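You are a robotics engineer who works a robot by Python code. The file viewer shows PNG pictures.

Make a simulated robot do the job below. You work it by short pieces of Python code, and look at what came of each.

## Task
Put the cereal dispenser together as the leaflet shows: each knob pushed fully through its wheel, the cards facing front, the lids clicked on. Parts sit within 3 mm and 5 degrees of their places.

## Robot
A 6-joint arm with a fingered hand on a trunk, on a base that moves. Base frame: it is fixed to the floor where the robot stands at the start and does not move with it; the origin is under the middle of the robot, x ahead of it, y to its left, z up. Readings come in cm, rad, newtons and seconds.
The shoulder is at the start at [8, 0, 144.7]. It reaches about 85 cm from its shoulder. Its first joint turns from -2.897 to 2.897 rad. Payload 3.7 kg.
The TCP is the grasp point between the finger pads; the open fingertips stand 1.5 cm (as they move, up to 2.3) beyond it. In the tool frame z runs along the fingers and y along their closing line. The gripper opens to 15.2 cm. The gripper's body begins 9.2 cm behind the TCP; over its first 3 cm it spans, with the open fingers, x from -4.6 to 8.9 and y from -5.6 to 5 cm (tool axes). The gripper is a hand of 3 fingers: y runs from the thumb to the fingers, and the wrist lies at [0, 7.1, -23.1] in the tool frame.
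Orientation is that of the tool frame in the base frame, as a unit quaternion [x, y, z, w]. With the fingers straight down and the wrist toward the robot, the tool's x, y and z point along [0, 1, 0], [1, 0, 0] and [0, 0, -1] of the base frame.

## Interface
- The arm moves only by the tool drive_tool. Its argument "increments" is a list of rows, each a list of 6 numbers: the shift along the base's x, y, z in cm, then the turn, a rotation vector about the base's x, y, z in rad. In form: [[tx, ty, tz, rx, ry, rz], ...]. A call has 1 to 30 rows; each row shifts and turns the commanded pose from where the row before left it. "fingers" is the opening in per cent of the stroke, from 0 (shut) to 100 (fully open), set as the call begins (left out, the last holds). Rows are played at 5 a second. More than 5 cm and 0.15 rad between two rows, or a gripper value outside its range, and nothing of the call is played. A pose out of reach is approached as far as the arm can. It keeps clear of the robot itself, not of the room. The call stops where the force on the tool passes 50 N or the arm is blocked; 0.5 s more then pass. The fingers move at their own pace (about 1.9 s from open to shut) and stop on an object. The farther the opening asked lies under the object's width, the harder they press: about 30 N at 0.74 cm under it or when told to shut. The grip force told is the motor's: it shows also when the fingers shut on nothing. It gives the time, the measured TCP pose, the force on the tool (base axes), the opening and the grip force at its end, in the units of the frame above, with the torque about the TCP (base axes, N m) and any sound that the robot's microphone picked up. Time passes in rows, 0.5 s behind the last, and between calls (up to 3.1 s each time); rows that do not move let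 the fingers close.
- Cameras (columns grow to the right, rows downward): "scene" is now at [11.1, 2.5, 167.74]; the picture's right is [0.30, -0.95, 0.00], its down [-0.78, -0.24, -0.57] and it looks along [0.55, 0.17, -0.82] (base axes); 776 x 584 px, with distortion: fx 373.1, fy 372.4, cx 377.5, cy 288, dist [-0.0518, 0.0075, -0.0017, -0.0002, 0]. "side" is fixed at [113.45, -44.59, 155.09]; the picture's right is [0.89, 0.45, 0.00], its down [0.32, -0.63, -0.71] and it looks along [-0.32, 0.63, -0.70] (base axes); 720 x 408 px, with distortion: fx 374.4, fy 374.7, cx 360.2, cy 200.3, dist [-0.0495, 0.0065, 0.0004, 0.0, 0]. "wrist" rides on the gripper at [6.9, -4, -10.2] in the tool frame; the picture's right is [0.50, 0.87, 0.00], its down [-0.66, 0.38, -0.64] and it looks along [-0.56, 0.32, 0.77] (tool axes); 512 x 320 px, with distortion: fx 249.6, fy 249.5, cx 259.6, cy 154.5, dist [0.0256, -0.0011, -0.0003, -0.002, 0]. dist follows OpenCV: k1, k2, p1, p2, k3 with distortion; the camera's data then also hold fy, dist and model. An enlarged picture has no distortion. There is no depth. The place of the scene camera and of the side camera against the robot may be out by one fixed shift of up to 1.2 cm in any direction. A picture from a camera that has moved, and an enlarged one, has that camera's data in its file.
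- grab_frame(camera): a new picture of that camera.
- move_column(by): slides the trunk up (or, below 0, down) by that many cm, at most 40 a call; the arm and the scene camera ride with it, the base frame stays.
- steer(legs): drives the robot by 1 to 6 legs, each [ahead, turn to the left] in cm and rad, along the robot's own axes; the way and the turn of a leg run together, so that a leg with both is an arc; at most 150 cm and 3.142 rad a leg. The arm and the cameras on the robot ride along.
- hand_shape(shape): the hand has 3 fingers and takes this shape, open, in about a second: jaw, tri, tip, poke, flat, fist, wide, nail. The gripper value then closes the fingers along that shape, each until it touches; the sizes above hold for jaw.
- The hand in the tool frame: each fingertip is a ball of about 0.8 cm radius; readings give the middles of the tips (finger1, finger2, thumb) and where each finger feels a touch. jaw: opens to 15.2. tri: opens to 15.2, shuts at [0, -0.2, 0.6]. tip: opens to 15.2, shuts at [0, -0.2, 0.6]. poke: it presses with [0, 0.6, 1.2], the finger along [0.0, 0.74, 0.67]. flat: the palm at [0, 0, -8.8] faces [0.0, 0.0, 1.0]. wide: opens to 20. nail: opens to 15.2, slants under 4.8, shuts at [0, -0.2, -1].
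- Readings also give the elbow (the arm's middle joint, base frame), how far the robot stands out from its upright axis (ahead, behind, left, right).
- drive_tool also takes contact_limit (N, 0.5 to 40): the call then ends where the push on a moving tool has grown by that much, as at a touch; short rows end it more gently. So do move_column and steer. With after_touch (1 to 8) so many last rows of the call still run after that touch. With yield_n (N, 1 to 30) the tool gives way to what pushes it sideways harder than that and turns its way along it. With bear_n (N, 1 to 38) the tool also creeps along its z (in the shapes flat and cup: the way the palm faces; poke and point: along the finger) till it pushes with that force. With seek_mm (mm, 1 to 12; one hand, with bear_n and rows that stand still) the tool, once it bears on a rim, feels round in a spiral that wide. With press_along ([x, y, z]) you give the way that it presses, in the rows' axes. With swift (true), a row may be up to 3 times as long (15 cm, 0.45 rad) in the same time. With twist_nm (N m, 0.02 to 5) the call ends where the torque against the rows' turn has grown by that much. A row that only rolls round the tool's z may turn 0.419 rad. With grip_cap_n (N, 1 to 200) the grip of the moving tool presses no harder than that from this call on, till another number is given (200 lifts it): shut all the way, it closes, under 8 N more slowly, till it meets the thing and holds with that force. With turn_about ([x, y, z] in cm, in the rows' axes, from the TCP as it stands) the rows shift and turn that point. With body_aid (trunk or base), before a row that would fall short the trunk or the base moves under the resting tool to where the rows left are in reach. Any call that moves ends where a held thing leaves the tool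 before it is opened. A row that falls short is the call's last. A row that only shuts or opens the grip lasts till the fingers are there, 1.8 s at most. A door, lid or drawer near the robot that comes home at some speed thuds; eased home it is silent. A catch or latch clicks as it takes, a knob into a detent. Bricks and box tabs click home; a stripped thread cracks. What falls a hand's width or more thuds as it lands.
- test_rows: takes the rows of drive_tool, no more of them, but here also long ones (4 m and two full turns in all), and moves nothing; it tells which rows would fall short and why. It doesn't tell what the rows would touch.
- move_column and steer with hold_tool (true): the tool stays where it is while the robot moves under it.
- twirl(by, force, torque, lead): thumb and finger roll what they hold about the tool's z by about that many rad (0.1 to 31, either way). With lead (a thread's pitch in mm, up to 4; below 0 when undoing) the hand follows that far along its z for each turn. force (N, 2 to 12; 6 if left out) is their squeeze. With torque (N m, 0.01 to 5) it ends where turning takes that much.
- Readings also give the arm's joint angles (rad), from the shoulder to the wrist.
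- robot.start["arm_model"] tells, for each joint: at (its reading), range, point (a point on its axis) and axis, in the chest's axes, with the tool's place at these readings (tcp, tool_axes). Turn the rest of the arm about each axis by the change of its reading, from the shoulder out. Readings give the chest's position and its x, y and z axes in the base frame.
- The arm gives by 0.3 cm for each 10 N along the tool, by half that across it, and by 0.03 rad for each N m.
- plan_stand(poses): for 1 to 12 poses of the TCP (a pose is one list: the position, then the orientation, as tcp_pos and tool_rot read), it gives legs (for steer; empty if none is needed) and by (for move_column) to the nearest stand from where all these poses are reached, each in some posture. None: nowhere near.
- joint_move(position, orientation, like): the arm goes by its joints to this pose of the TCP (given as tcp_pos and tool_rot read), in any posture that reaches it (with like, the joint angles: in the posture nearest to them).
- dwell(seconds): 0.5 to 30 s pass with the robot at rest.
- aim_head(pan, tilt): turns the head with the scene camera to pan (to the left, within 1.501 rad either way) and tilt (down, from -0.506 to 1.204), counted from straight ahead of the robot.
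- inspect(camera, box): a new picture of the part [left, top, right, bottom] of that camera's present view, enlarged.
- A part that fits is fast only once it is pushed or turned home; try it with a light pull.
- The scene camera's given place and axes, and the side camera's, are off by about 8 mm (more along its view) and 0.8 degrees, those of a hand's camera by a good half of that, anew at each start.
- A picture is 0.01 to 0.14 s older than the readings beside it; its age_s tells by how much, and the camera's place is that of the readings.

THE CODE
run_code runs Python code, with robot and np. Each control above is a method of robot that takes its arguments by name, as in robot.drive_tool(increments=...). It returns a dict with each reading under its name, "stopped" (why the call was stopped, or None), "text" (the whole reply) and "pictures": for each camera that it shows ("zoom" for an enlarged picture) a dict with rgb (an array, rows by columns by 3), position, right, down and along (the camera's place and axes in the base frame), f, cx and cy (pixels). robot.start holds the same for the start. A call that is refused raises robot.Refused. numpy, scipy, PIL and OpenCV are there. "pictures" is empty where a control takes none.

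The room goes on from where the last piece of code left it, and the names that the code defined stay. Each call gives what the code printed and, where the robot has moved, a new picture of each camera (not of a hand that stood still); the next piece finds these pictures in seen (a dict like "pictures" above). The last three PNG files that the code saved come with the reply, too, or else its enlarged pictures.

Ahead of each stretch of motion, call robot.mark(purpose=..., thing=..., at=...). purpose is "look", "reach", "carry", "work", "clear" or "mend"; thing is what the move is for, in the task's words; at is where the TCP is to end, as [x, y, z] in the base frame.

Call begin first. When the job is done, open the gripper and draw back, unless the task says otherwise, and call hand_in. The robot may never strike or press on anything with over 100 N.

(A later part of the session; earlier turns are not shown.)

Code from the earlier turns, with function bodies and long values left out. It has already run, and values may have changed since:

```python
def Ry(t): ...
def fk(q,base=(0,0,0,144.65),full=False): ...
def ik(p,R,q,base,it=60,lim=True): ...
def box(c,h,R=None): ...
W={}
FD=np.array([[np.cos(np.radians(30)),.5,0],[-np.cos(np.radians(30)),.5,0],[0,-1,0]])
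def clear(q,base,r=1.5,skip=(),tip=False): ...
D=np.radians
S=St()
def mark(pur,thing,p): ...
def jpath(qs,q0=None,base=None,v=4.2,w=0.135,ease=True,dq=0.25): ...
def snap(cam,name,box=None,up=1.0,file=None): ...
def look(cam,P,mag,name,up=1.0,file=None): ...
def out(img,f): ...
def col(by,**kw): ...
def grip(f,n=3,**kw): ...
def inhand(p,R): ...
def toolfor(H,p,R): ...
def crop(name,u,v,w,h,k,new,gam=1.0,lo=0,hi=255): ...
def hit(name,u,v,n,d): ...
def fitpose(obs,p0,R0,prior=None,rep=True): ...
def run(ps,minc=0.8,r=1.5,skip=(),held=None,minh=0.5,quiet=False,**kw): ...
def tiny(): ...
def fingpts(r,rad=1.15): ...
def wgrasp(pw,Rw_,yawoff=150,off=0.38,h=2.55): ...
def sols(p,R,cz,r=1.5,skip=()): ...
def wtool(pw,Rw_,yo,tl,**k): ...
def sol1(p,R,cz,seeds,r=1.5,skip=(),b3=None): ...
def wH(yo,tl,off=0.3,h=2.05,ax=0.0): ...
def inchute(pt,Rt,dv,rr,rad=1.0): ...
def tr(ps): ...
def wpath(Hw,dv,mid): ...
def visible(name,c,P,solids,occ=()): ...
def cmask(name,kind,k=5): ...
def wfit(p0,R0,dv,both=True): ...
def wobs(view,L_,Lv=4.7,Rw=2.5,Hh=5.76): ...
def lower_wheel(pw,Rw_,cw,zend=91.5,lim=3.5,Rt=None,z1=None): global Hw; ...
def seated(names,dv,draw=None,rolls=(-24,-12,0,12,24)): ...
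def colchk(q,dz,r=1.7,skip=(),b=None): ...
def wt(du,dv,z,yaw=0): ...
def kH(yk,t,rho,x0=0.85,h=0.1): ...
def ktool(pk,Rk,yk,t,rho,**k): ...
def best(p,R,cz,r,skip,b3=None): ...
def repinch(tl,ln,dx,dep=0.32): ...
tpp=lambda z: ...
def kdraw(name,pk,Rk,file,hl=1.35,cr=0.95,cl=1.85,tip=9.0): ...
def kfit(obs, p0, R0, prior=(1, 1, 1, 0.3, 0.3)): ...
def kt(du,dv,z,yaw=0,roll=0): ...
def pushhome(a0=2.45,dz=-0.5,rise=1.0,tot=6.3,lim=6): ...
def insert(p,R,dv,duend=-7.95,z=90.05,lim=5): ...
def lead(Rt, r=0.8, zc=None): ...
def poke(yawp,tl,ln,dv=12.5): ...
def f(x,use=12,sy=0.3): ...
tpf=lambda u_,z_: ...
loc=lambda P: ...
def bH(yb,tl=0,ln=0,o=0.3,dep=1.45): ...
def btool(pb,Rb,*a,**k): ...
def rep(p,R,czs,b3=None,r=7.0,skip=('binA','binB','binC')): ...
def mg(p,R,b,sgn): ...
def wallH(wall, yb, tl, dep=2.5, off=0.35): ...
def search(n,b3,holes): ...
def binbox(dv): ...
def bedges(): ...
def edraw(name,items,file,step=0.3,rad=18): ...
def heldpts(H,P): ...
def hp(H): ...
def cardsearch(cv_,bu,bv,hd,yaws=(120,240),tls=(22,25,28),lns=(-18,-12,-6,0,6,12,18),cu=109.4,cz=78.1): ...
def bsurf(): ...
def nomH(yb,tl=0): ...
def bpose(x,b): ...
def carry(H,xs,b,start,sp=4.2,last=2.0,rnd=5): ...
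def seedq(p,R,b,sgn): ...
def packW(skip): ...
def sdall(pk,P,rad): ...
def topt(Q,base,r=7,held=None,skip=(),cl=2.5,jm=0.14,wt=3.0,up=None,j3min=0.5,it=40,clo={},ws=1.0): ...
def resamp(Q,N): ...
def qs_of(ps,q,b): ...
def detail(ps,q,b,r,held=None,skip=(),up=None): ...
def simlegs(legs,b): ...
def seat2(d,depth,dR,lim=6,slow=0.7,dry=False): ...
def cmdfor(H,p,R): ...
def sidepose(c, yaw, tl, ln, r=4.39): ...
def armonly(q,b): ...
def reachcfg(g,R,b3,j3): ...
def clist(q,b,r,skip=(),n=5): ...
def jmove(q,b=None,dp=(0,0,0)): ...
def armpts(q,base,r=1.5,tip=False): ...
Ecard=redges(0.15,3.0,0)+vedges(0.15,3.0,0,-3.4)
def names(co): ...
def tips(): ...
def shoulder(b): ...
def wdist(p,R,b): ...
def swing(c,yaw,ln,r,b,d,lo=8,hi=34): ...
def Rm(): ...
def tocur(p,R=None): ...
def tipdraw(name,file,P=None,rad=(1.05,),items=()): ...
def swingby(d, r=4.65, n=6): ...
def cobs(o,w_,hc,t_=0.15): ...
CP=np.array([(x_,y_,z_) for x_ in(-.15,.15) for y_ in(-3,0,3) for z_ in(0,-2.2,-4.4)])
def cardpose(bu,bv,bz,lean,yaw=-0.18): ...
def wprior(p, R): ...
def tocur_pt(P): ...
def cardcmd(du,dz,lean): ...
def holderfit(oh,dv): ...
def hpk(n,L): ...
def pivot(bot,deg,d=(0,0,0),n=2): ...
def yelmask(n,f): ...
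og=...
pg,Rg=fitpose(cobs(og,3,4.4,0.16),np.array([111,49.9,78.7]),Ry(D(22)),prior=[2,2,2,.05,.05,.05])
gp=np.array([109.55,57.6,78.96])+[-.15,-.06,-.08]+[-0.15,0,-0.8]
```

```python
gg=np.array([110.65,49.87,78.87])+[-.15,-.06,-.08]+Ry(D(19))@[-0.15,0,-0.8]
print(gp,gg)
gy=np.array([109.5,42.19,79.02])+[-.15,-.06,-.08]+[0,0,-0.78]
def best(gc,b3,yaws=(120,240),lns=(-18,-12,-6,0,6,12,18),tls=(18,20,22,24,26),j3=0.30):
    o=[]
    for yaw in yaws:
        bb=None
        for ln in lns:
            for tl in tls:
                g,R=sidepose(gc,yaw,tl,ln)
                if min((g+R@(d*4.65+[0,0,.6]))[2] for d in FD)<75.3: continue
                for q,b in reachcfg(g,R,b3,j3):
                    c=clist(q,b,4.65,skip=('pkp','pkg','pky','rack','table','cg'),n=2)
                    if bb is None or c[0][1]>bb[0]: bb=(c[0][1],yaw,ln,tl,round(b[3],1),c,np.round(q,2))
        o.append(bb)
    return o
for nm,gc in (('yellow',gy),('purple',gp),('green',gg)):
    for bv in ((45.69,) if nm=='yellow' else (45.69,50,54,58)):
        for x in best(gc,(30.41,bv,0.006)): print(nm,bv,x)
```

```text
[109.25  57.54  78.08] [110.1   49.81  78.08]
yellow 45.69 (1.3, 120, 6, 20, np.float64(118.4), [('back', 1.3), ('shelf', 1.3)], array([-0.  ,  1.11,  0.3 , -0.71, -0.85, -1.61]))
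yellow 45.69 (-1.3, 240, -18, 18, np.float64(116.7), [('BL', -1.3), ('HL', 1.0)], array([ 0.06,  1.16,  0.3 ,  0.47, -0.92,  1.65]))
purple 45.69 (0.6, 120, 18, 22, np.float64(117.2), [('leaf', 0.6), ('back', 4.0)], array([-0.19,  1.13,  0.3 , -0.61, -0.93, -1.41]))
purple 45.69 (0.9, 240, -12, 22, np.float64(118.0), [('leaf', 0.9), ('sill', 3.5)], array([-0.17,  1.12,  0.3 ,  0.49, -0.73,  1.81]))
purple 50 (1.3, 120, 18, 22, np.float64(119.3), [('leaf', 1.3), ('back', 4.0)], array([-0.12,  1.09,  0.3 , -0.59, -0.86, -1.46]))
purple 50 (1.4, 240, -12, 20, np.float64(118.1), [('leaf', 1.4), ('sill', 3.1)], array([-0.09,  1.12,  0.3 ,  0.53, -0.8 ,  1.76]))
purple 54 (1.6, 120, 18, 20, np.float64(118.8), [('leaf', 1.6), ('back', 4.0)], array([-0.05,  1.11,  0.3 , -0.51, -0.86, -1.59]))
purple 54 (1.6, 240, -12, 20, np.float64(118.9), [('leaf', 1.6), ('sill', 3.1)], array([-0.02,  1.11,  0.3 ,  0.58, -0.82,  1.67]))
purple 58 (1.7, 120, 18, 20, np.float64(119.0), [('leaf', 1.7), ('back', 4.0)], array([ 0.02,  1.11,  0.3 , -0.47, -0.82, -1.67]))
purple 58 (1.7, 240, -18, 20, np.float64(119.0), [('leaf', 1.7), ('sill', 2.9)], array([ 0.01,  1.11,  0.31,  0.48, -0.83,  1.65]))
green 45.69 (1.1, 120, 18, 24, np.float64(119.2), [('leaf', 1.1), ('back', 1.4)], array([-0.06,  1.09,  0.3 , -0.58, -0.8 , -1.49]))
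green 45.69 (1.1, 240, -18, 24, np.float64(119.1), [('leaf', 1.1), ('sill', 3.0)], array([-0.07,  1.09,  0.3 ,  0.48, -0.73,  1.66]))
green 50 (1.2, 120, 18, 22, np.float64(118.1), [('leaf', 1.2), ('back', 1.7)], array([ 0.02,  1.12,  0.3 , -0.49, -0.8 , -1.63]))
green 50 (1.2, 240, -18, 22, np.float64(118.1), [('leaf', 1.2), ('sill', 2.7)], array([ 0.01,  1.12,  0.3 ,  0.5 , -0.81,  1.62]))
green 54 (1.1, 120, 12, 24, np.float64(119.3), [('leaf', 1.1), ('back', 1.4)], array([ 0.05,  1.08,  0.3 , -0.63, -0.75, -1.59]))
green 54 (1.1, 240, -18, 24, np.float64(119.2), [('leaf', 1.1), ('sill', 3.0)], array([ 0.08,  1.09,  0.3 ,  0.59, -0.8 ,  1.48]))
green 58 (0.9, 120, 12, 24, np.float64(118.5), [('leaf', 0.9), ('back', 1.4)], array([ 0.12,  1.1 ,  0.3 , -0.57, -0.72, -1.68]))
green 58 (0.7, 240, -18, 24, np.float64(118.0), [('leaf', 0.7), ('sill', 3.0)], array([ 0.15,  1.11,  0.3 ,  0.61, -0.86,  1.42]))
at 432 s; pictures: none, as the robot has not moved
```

```python
SKC=('pkp','pkg','pky','rack','table','cg')
ctp=np.array([109.55,57.6,78.96])+[-.15,-.06,-.08]; ctg=np.array([110.65,49.87,78.87])+[-.15,-.06,-.08]
def gpt(ct,Rc,ln,dep=0.55,off=0.25):
    return ct+Rc@[-off,0,-(dep+3.8*abs(np.tan(D(ln))))]
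for nm,ct,Rc,dv in (('purple',ctp,np.eye(3),0),('green',ctg,Ry(D(19)),-12.5)):
  for yaw in (120,240):
    for ln in ((3,6,9) if yaw==120 else (0,-3,-6,-9)):
        bb=None
        for tl in np.arange(18,27,1.):
            g,R=sidepose(gpt(ct,Rc,ln),yaw,tl,ln)
            zi=min((g+R@(d*4.65+[0,0,.6]))[2] for d in FD)
            if zi<75.25: continue
            for q,b in reachcfg(g,R,S.base[:3],0.30):
                c=clist(q,b,4.65,skip=SKC,n=2)
                if bb is None or c[0][1]>=bb[0]: bb=(c[0][1],tl,round(b[3],1),round(zi,1),c,np.round(q,2),g,R)
        if bb is None: continue
        g,R=bb[-2:]; H_=(R.T@(ct-g),R.T@Rc); tp,tR=toolfor(H_,*cardpose(82.35,22.74+dv,100.4,3))
        ms=[round(mg(tp,tR,S.base[:3]+(ch,),1 if yaw==240 else -1),2) for ch in (135,140,144,147.2)]
        print(nm,yaw,ln,bb[:-2],'place',ms)
```

```text
purple 120 3 (-1.3, np.float64(24.0), np.float64(114.2), np.float64(75.4), [('leaf', -1.3), ('sill', 5.0)], array([-0.29,  1.16,  0.31, -0.89, -1.06, -1.35])) place [0.4, 0.48, 0.5, 0.51]
purple 120 6 (-1.0, np.float64(23.0), np.float64(114.4), np.float64(75.3), [('leaf', -1.0), ('sill', 5.0)], array([-0.27,  1.16,  0.31, -0.83, -1.05, -1.37])) place [0.43, 0.49, 0.49, 0.5]
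purple 120 9 (-1.1, np.float64(21.0), np.float64(113.5), np.float64(75.3), [('leaf', -1.1), ('back', 4.9)], array([-0.25,  1.19,  0.31, -0.74, -1.05, -1.43])) place [0.38, 0.48, 0.49, 0.49]
purple 240 0 (1.0, np.float64(21.0), np.float64(118.6), np.float64(75.9), [('leaf', 1.0), ('sill', 3.8)], array([-0.09,  1.1 ,  0.3 ,  0.8 , -0.77,  1.67])) place [0.04, 0.11, 0.18, 0.24]
purple 240 -3 (0.9, np.float64(22.0), np.float64(119.1), np.float64(75.6), [('leaf', 0.9), ('sill', 3.8)], array([-0.11,  1.09,  0.3 ,  0.74, -0.73,  1.67])) place [0.05, 0.13, 0.2, 0.27]
purple 240 -6 (0.9, np.float64(22.0), np.float64(118.8), np.float64(75.4), [('leaf', 0.9), ('sill', 3.6)], array([-0.13,  1.09,  0.3 ,  0.66, -0.73,  1.71])) place [0.05, 0.14, 0.22, 0.28]
purple 240 -9 (0.6, np.float64(21.0), np.float64(117.6), np.float64(75.3), [('leaf', 0.6), ('sill', 3.2)], array([-0.15,  1.12,  0.3 ,  0.56, -0.75,  1.79])) place [0.04, 0.13, 0.22, 0.29]
green 120 3 (0.1, np.float64(25.0), np.float64(117.8), np.float64(75.3), [('leaf', 0.1), ('back', 1.2)], array([-0.16,  1.1 ,  0.3 , -0.9 , -0.91, -1.37])) place [0.29, 0.2, 0.1, 0.0]
green 120 6 (0.3, np.float64(23.0), np.float64(117.1), np.float64(75.3), [('leaf', 0.3), ('back', 1.4)], array([-0.14,  1.12,  0.3 , -0.8 , -0.92, -1.44])) place [0.29, 0.21, 0.12, 0.03]
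green 120 9 (0.1, np.float64(21.0), np.float64(116.1), np.float64(75.4), [('leaf', 0.1), ('back', 1.7)], array([-0.11,  1.14,  0.31, -0.71, -0.93, -1.52])) place [0.29, 0.21, 0.13, 0.04]
green 240 0 (-0.4, np.float64(21.0), np.float64(116.6), np.float64(75.9), [('BL', -0.4), ('leaf', 0.3)], array([ 0.04,  1.13,  0.3 ,  0.84, -0.89,  1.58])) place [0.18, 0.22, 0.27, 0.31]
green 240 -3 (0.5, np.float64(21.0), np.float64(117.0), np.float64(75.7), [('BL', 0.5), ('leaf', 0.5)], array([ 0.02,  1.13,  0.3 ,  0.78, -0.87,  1.59])) place [0.2, 0.25, 0.3, 0.34]
green 240 -6 (0.9, np.float64(23.0), np.float64(118.8), np.float64(75.3), [('leaf', 0.9), ('BL', 1.0)], array([ 0.01,  1.09,  0.3 ,  0.76, -0.8 ,  1.55])) place [0.23, 0.28, 0.33, 0.38]
green 240 -9 (0.7, np.float64(21.0), np.float64(117.4), np.float64(75.4), [('leaf', 0.7), ('BL', 2.2)], array([-0.01,  1.12,  0.3 ,  0.65, -0.83,  1.64])) place [0.24, 0.3, 0.36, 0.4]
at 432 s; pictures: none, as the robot has not moved
```

```python
PAIR=[0,2]
gpp=gpt(ctp,np.eye(3),0,dep=0.6,off=0.28)
gP,RP=sidepose(gpp,240,21,0)
(qP,bP),=reachcfg(gP,RP,S.base[:3],0.30); print(gpp,gP,qP,bP,clist(qP,bP,4.65,skip=SKC))
ph,Rh=fk(qP,S.base); print('hover',ph,wdist(ph,Rh,S.base))
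q0,ok=ik(S.cp,S.cR,S.q,S.base)
qa,ok=ik(S.cp+[-1.0,0,0.1],S.cR,q0,S.base); qb,ok=ik(S.cp+[-2.6,0,1.2],S.cR,qa,S.base)
qe,ok=ik(ph+[-5,-1,3],Rh,qP+[0,-.3,.5,0,0,0],S.base); print(qe,ok)
Q=resamp([qb,qe],16)
Qo=topt(Q,S.base,r=4.8,cl=2.5,j3min=0.6)
print(np.round(Qo,2))
ps=jpath([qa]+list(Qo),w=0.146,dq=0.25,ease=True); print(len(ps))
detail(ps,S.q,S.base,4.8)
```

```text
[109.12  57.54  78.28] [106.86  57.54  78.05] [-0.09  1.1   0.3   0.8  -0.77  1.66] (np.float64(30.41494297520622), np.float64(45.68990916372959), np.float64(0.006205978257274591), np.float64(118.66417297370201)) [('leaf', 0.9), ('sill', 3.8), ('BL', 5.9), ('gus1', 6.9), ('HL', 7.7)]
hover [106.85  57.54 106.63] 60.670503221178194
[-0.08  0.76  1.13  0.58 -1.16  2.03] True
[[ 0.32  0.01  2.17 -0.31 -1.35 -2.33]
 [ 0.32 -0.04  2.28 -0.27 -1.36 -2.07]
 [ 0.3  -0.08  2.35 -0.23 -1.37 -1.8 ]
 [ 0.28 -0.1   2.38 -0.18 -1.38 -1.52]
 [ 0.24 -0.09  2.37 -0.13 -1.38 -1.23]
 [ 0.19 -0.08  2.33 -0.06 -1.38 -0.94]
 [ 0.14 -0.05  2.27  0.01 -1.38 -0.63]
 [ 0.08  0.    2.19  0.09 -1.38 -0.33]
 [ 0.03  0.06  2.1   0.17 -1.38 -0.02]
 [-0.02  0.13  2.01  0.25 -1.37  0.29]
 [-0.06  0.22  1.91  0.32 -1.36  0.59]
 [-0.09  0.31  1.79  0.39 -1.34  0.89]
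 [-0.1   0.42  1.65  0.45 -1.31  1.19]
 [-0.1   0.53  1.5   0.5  -1.27  1.47]
 [-0.1   0.65  1.32  0.54 -1.22  1.76]
 [-0.08  0.76  1.13  0.58 -1.16  2.03]]
34
[ 76.7  32.8 104. ] yaw 118 tilt 22 m 0.43 j3 2.13  (1.93, 'cy') 
[ 76.1  34.  106. ] yaw 115 tilt 27 m 0.33 j3 2.23  (3.29, 'cy') 
[ 76.7  35.  107.3] yaw 110 tilt 33 m 0.29 j3 2.27  (2.59, 'BL') 
[ 77.2  36.2 108.8] yaw 106 tilt 39 m 0.25 j3 2.31  (2.68, 'BL') 
[ 77.7  37.4 110.3] yaw 103 tilt 46 m 0.22 j3 2.35  (2.78, 'BL') 
[ 78.4  38.5 111.7] yaw 101 tilt 52 m 0.20 j3 2.37  (2.57, 'BL') 
[ 79.1  39.6 113. ] yaw 99 tilt 57 m 0.18 j3 2.38  (2.51, 'BL') 
[ 80.   40.6 114.1] yaw 97 tilt 63 m 0.18 j3 2.38  (2.42, 'BL') 
[ 80.9  41.7 115. ] yaw 96 tilt 68 m 0.19 j3 2.38  (2.47, 'BL') 
[ 81.8  42.6 115.8] yaw 95 tilt 72 m 0.20 j3 2.36  (2.58, 'BL') 
[ 82.8  43.6 116.4] yaw 95 tilt 76 m 0.23 j3 2.34  (2.56, 'BL') 
[ 83.8  44.4 116.8] yaw 94 tilt 80 m 0.25 j3 2.31  (2.32, 'BL') 
[ 84.8  45.2 117. ] yaw 93 tilt 82 m 0.28 j3 2.28  (2.41, 'BL') 
[ 85.8  46.  117.1] yaw 91 tilt 84 m 0.32 j3 2.25  (2.66, 'BL') 
[ 86.9  46.7 117.1] yaw 85 tilt 86 m 0.35 j3 2.21  (3.36, 'BL') 
[ 87.9  47.3 116.9] yaw 69 tilt 86 m 0.39 j3 2.18  (4.59, 'BL') 
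[ 89.   47.9 116.6] yaw 345 tilt 86 m 0.43 j3 2.14  (6.02, 'BL') 
[ 90.1  48.5 116.2] yaw 302 tilt 85 m 0.47 j3 2.09  (7.46, 'BL') 
[ 91.2  49.1 115.8] yaw 292 tilt 84 m 0.51 j3 2.05  (7.54, 'BL') 
[ 92.2  49.6 115.4] yaw 288 tilt 82 m 0.56 j3 2.01  (6.72, 'BL') 
[ 93.3  50.2 114.9] yaw 285 tilt 79 m 0.60 j3 1.96  (6.07, 'BL') 
[ 94.3  50.7 114.4] yaw 283 tilt 76 m 0.65 j3 1.91  (5.66, 'BL') 
[ 95.3  51.3 113.8] yaw 281 tilt 72 m 0.66 j3 1.86  (5.56, 'BL') 
[ 96.3  51.8 113.3] yaw 279 tilt 68 m 0.67 j3 1.81  (5.83, 'BL') 
[ 97.2  52.3 112.8] yaw 277 tilt 64 m 0.68 j3 1.75  (6.39, 'BL') 
[ 98.   52.9 112.3] yaw 274 tilt 59 m 0.69 j3 1.69  (7.24, 'BL') 
[ 98.8  53.3 111.8] yaw 271 tilt 54 m 0.70 j3 1.63  (8.15, 'BL') 
[ 99.5  53.8 111.3] yaw 268 tilt 49 m 0.72 j3 1.56  (9.19, 'BL') 
[100.1  54.4 110.9] yaw 264 tilt 44 m 0.74 j3 1.49  (10.3, 'BL') 
[100.7  54.8 110.5] yaw 260 tilt 39 m 0.76 j3 1.41  (11.38, 'BL') 
[101.1  55.3 110.2] yaw 255 tilt 33 m 0.78 j3 1.33  (12.45, 'BL') 
[101.5  55.8 109.9] yaw 250 tilt 28 m 0.81 j3 1.25  (13.55, 'BL') 
[101.7  56.3 109.7] yaw 245 tilt 23 m 0.84 j3 1.17  (14.43, 'BL') 
[101.9  56.5 109.6] yaw 242 tilt 21 m 0.85 j3 1.13  (14.35, 'BL')
at 432 s; pictures: none, as the robot has not moved
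```

```python
ps=jpath([qa]+list(Qo[:14]),w=0.147,dq=0.25,ease=True); print(len(ps))
mark('reach','OAT RINGS card',gP)
r=run(ps,minc=1.5,r=4.8,fingers=50.5)
if not r['stopped']:
    print([clear(S.q+(qP-S.q)*t,S.base,4.7,(),True) for t in (0,.33,.66,1)])
    jmove(qP)
    print(wdist(S.p,S.R,S.base),S.q-qP)
```

```text
29
 rows 29 bad [] margin 0.18 jump 0.15 clear (1.94, 'cy', 0)  q [-0.1   0.53  1.5   0.5  -1.27  1.47]
stop: None | p [ 99.98  54.35 111.  ] ang [263.16  43.79 -11.87] F [-0.38  0.16 -0.2 ] M [0.01 0.02 0.  ] w 7.69 g 0.1 
   q [-0.1   0.53  1.5   0.5  -1.27  1.48] base [ 30.42  45.69   0.01 147.23] cmd [100.02  54.27 110.98]
   fingertips: [[4.03, 2.3, 0.63], [-3.99, 2.14, 0.64], [-0.06, -4.69, 0.54]] | joints allow a turn about the tool's z of: [1.222, -4.887]
[(10.23, 'BL'), (13.16, 'BL'), (15.65, 'BL'), (16.0, 'BL')]
stop: None | p [106.88  57.52 106.65] ang [240.03  20.95  -0.03] F [-0.13  0.43  0.4 ] M [0.04 0.03 0.  ] w 7.69 g 0.1 
   q [-0.09  1.11  0.28  0.81 -0.76  1.66] base [ 30.42  45.69   0.01 147.22] cmd [106.85  57.54 106.62]
   fingertips: [[4.03, 2.3, 0.63], [-3.99, 2.14, 0.64], [-0.06, -4.69, 0.54]]
60.69633202827029 [ 0.    0.01 -0.02  0.01  0.   -0.01]
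at 441 s; pictures: scene, wrist, side
```

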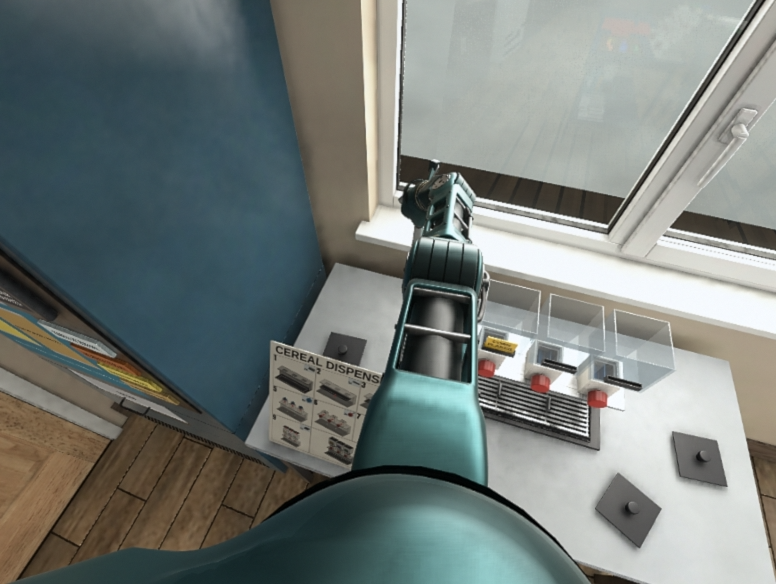

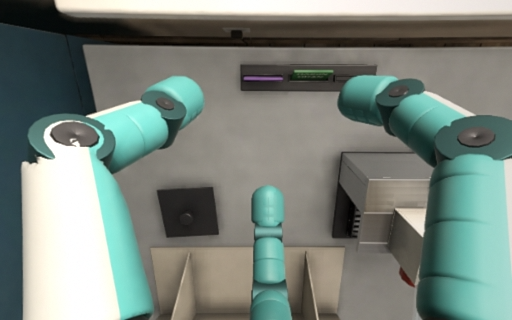

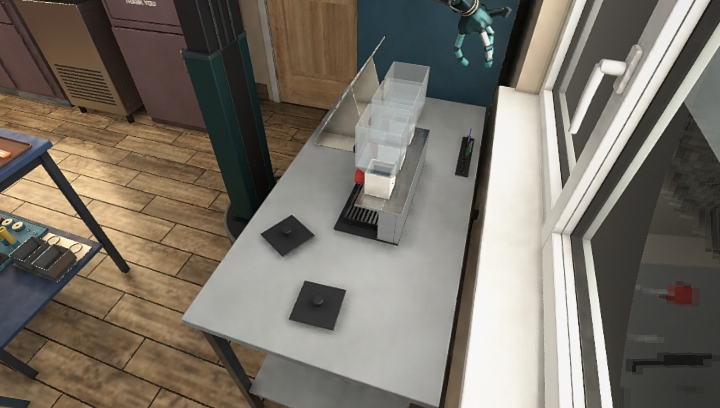

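```python
snap('wrist','L3h',[130,160,290,260],1.5); snap('wrist','hov_p',None,2)
dz=gP[2]-S.p[2]; print(dz, colchk(S.q,dz+2.4,r=4.62,skip=SKC), clist(S.q,S.base[:3]+(S.base[3]+dz,),4.62,skip=SKC))
col(dz+2.4)
print(tips(), clist(S.q,S.base,4.62,skip=('table',)))
z=look('side',np.array([108.5,56,79.5]),6,'ps2',up=1.5); tipdraw('ps2','a.png',items=[(Ecard,ctp+[.15,.06,.08],np.eye(3),(255,255,0))])
snap('wrist','pw2',[130,20,400,190],1.8); tipdraw('pw2','b.png',items=[(Ecard,ctp,np.eye(3),(255,255,0))])
P_=fk(S.q,S.base,True)[2]; print(P_[2])
z=look('side',np.array([70,50,103]),5,'el2',up=1.4); tipdraw('el2','c.png',P=[P_[2]+[0,-1.8,0],P_[2]+[0,1.8,0]],rad=(4.5,),items=[([([70.3,39.5,100.48],[70.3,81.5,100.48])],np.zeros(3),np.eye(3),(255,255,0))])
```

```text
-28.59902351388618 (3.15, 'leaf', np.float64(-26.2)) [('leaf', 1.2), ('sill', 3.8), ('BL', 5.8), ('gus1', 7.2), ('HL', 7.6)]
stop: None | p [106.8   57.5   80.55] ang [240.17  20.88   0.03] F [ 0.1  -0.02  0.1 ] M [ 0.01 -0.    0.02] w 7.69 g 0.1 
   q [-0.09  1.1   0.3   0.8  -0.77  1.66] base [ 30.42  45.69   0.01 121.13] cmd [106.85  57.54  80.42]
   fingertips: [[4.03, 2.3, 0.63], [-3.99, 2.14, 0.64], [-0.06, -4.69, 0.54]]
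[[109.22  53.5   80.8 ]
 [102.8   57.63  78.34]
 [109.12  61.6   80.86]] [('cg', 1.4), ('leaf', 3.0), ('pkg', 4.3), ('pkp', 4.3), ('sill', 4.4)]
[ 70.26  48.91 108.78]
at 444 s; pictures: scene, wrist, side, a.png, b.png, c.png
```

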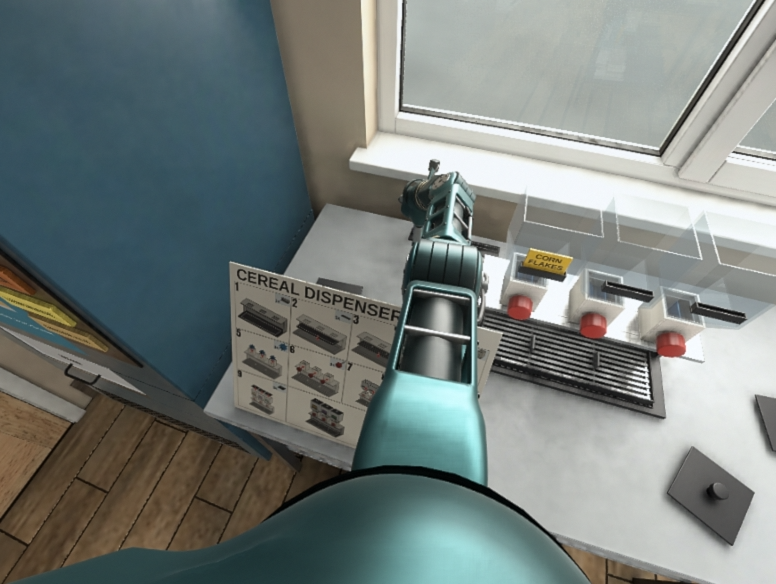

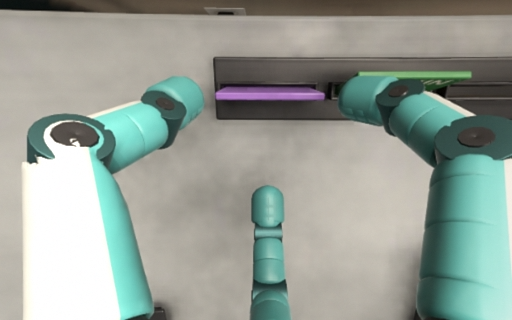

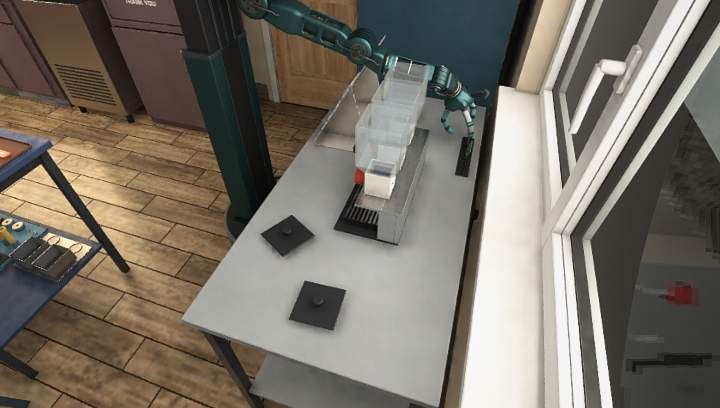

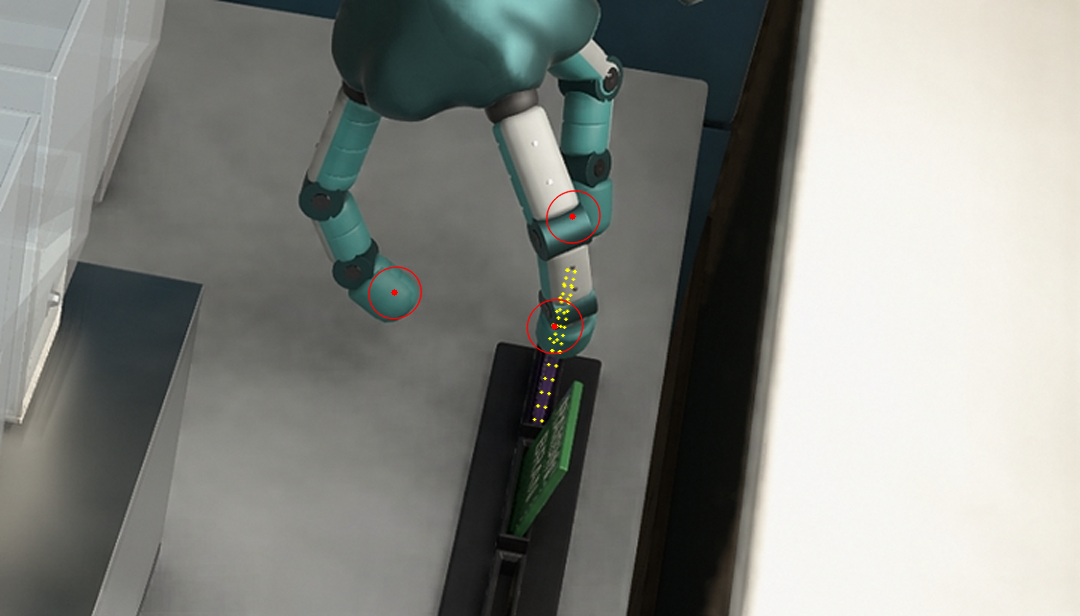

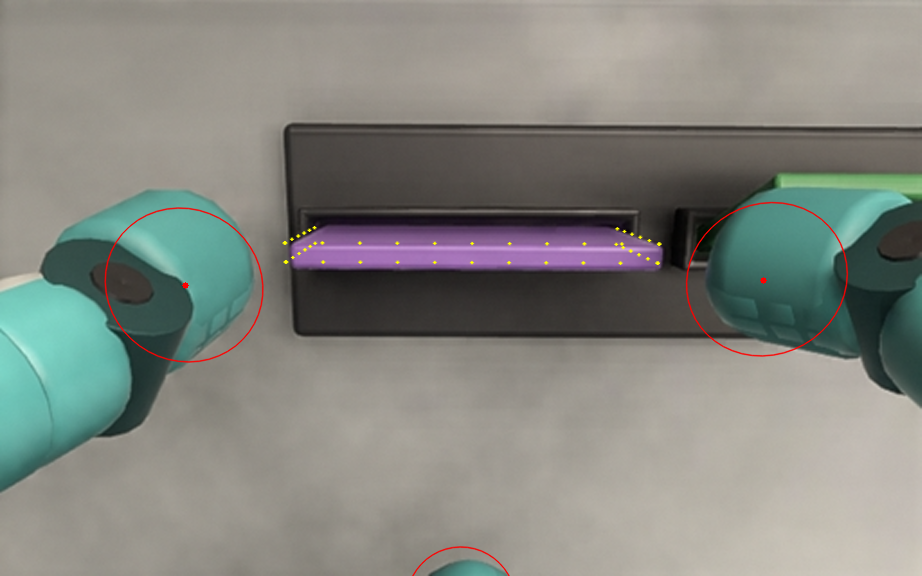

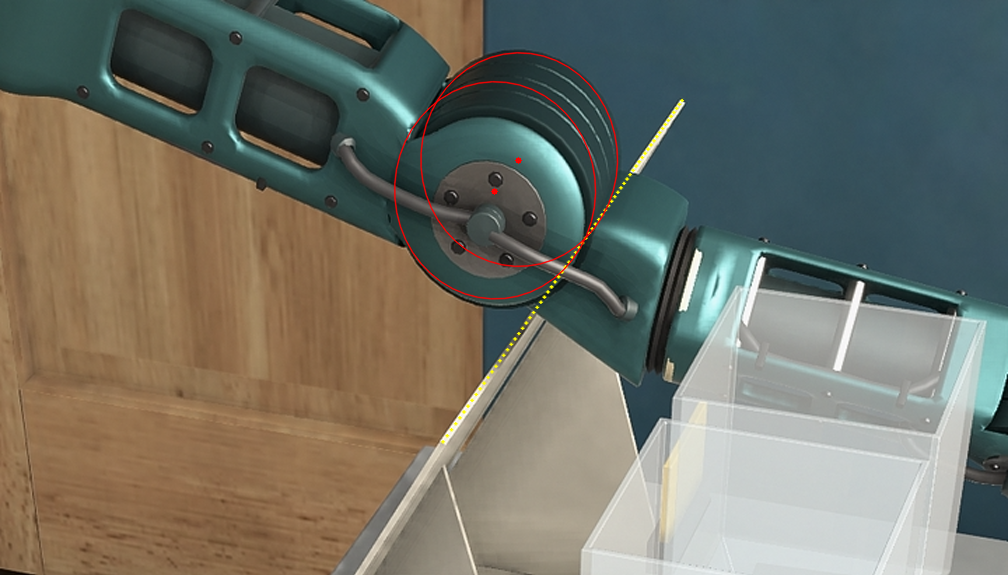

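```python
op=[('pw2',293,268,(-1,1,0)),('pw2',292,247,(1,1,0)),('pw2',662,247,(1,-1,0)),('pw2',662,269,(-1,-1,0))]
pc,Rc=fitpose(cobs(op,3,4.4,0.16),ctp,np.eye(3),prior=[.3,.3,.3,.003,.003,.02])
mid=tips()[PAIR].mean(0); print(mid-pc)
col(pc[2]-0.62-mid[2],contact_limit=3)
print(tips(), clist(S.q,S.base,4.62,skip=('table',)))
z=look('side',np.array([108.5,56,78.5]),6,'ps3',up=1.5); tipdraw('ps3','a.png',items=[(Ecard,ctp+[.15,.06,.08],np.eye(3),(255,255,0))])
snap('wrist','pw3',[130,20,400,190],1.8); tipdraw('pw3','b.png',items=[(Ecard,pc,Rc,(255,255,0))])
```

```text
fit [109.31  57.44  78.78] rpy [-0.    0.    0.13] res [0.4 0.4 1.3 1.2]
[-0.13  0.11  2.05]
stop: None | p [106.95  57.53  77.79] ang [240.08  20.96  -0.02] F [-0.84  0.44  0.6 ] M [-0.04 -0.    0.  ] w 7.69 g 0.1 
   q [-0.09  1.1   0.3   0.8  -0.77  1.66] base [ 30.42  45.68   0.01 118.24] cmd [106.85  57.54  77.75]
   fingertips: [[4.03, 2.3, 0.63], [-3.99, 2.14, 0.64], [-0.06, -4.69, 0.54]]
[[109.37  53.53  78.04]
 [102.96  57.67  75.57]
 [109.28  61.63  78.1 ]] [('cg', -0.0), ('leaf', 0.7), ('pkg', 1.5), ('pkp', 1.6), ('rack', 2.5)]
at 447 s; pictures: scene, wrist, side, a.png, b.png
```

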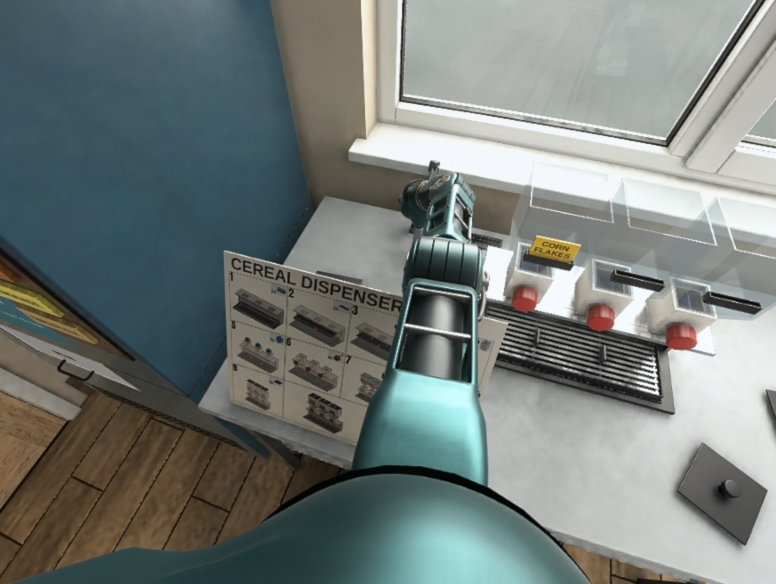

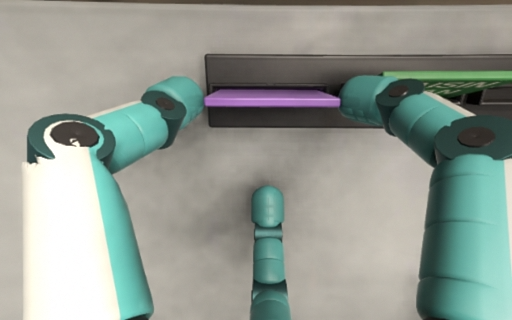

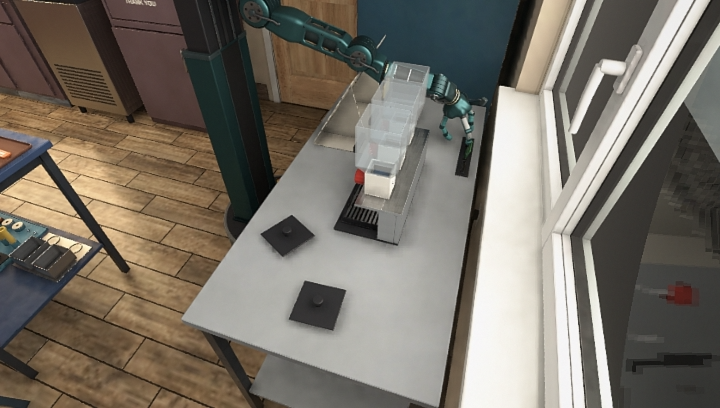

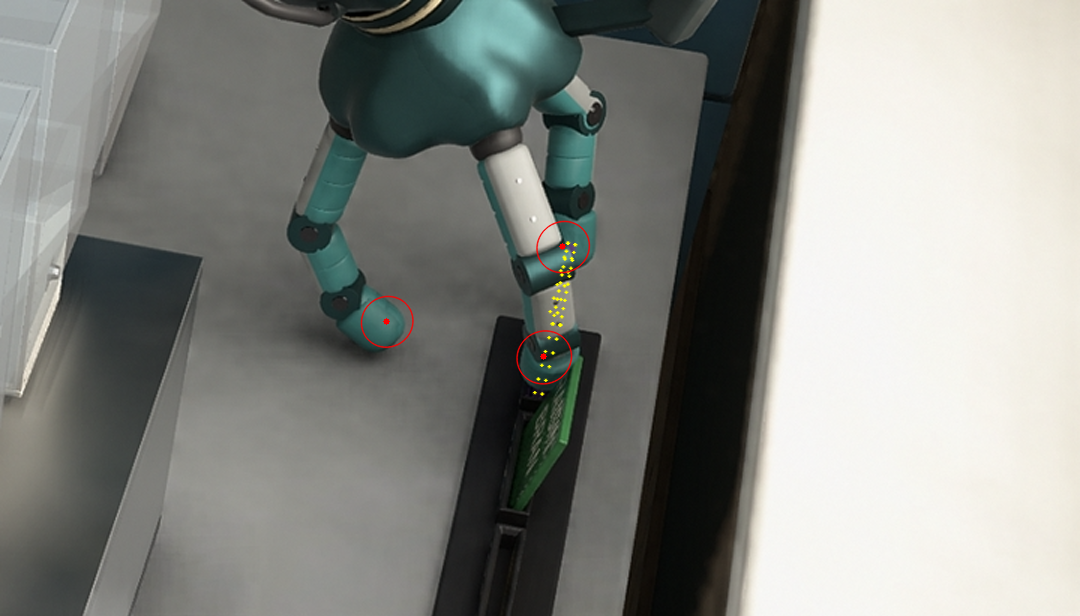

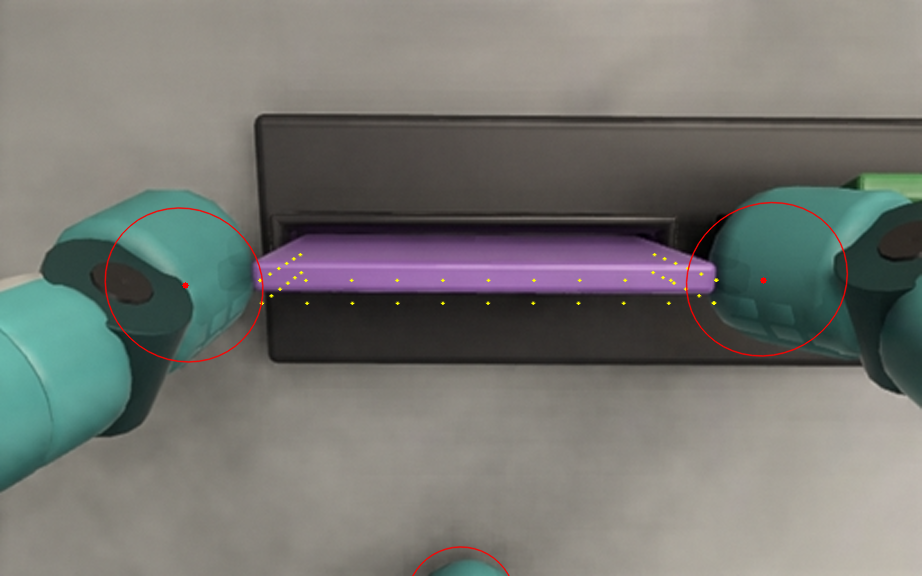

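```python
grip(40,5,grip_cap_n=6)
print(tips())
snap('wrist','pw4',[130,20,400,190],1.8); tipdraw('pw4','b.png')
z=look('side',np.array([108.5,56,78.5]),6,'ps4',up=1.5,file='a.png')
```

```text
stop: None | p [106.95  57.53  77.79] ang [240.12  20.95  -0.01] F [-0.05  0.31 -0.3 ] M [ 0.01 -0.01  0.02] w 6.26 g 5.6 
   q [-0.09  1.1   0.31  0.8  -0.77  1.67] base [ 30.42  45.68   0.01 118.23] cmd [106.85  57.54  77.75]
   mean force: [-0.09, 0.02, 0.27] | fingertips: [[3.56, 2.1, 0.65], [-2.7, 1.64, 0.42], [0.03, -4.03, 0.58]] | touch: [[3.37, 1.61, 0.6], -, [0.32, -3.66, 0.56]] | joints allow a turn about the tool's z of: [0.698, 0.0]
[[109.09  53.94  77.91]
 [104.15  57.45  76.26]
 [109.05  61.01  77.97]]
at 448 s; pictures: scene, wrist, side, b.png, a.png
```

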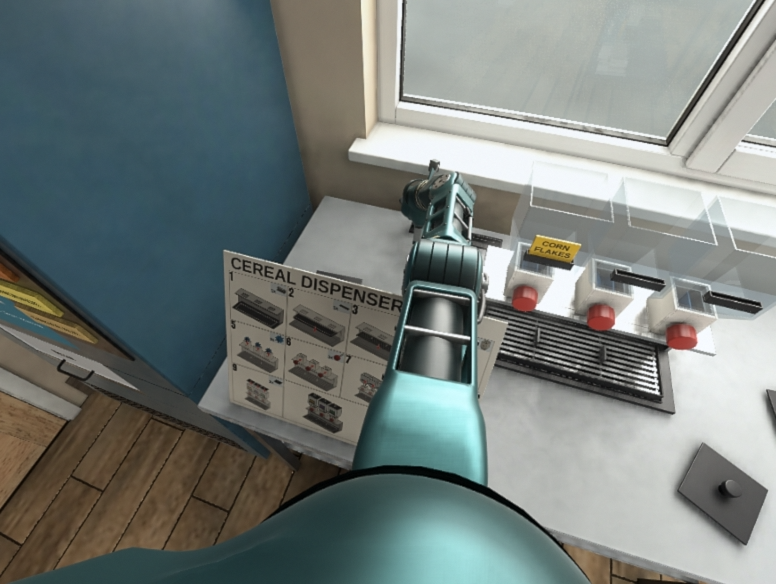

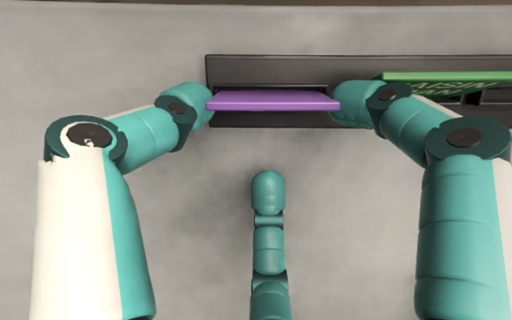

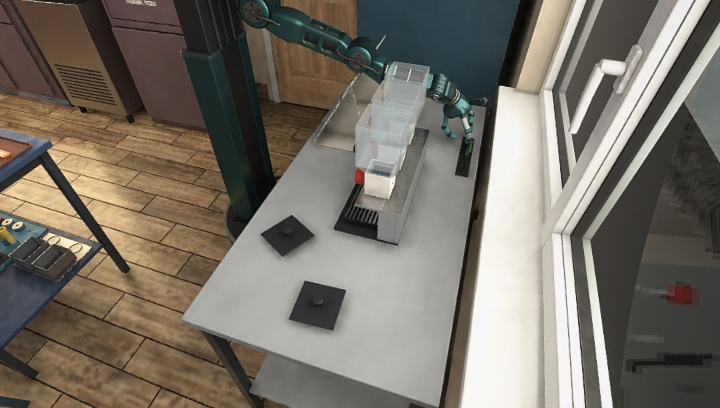

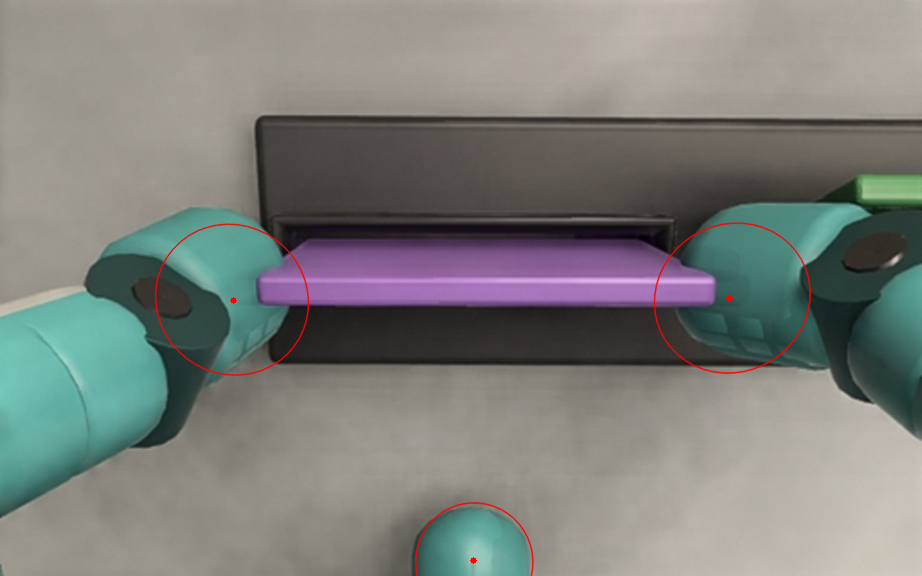

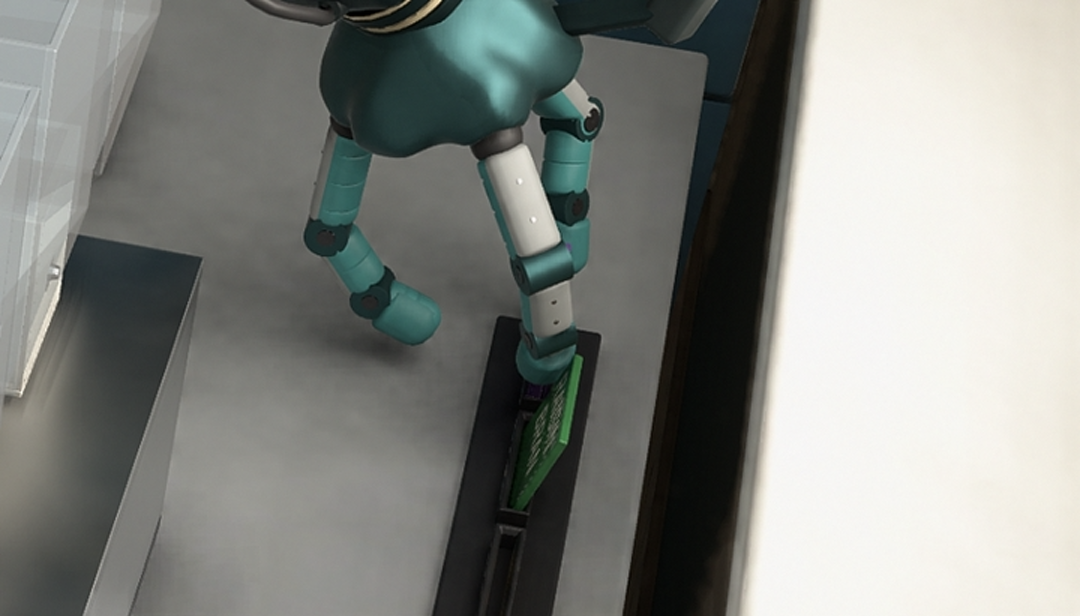

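```python
op=[('pw4',259,304,(-1,1,0)),('pw4',259,279,(1,1,0)),('pw4',714,278,(1,-1,0)),('pw4',714,304,(-1,-1,0))]
pc,Rc=fitpose(cobs(op,3,4.4,0.16),ctp,Ry(D(-2.3)),prior=[.3,.3,.3,.003,.003,.02])
Hc=inhand(pc,Rc); print(tips()[PAIR].mean(0)-pc)
tp,tR=toolfor(Hc,*cardpose(82.3,22.74,100.4,3.5))
mark('carry','OAT RINGS card',tp)
col(147.2-S.base[3])
snap('wrist','pw5',[130,20,400,190],1.8); tipdraw('pw5','b.png',items=[(Ecard,*hp(Hc),(255,255,0))])
z=look('side',S.p+[2,0,0],6,'ps5',up=1.5); tipdraw('ps5','a.png',items=[(Ecard,*hp(Hc),(255,255,0))])
```

```text
fit [109.31  57.46  78.81] rpy [ 0.  -2.3  0.2] res [0.9 1.1 1.7 1.6]
[-0.24  0.01 -0.87]
stop: None | p [106.9   57.51 106.67] ang [240.07  20.94  -0.04] F [-0.2   0.03  0.6 ] M [ 0.04 -0.01  0.  ] w 6.23 g 6.2 
   q [-0.09  1.1   0.3   0.8  -0.77  1.67] base [ 30.42  45.68   0.01 147.16] cmd [106.85  57.54 106.72]
   fingertips: [[3.56, 2.1, 0.65], [-2.7, 1.64, 0.42], [0.03, -4.03, 0.58]] | touch: [[3.34, 1.6, 0.64], -, [0.3, -3.6, 0.62]]
at 452 s; pictures: scene, wrist, side, b.png, a.png
```

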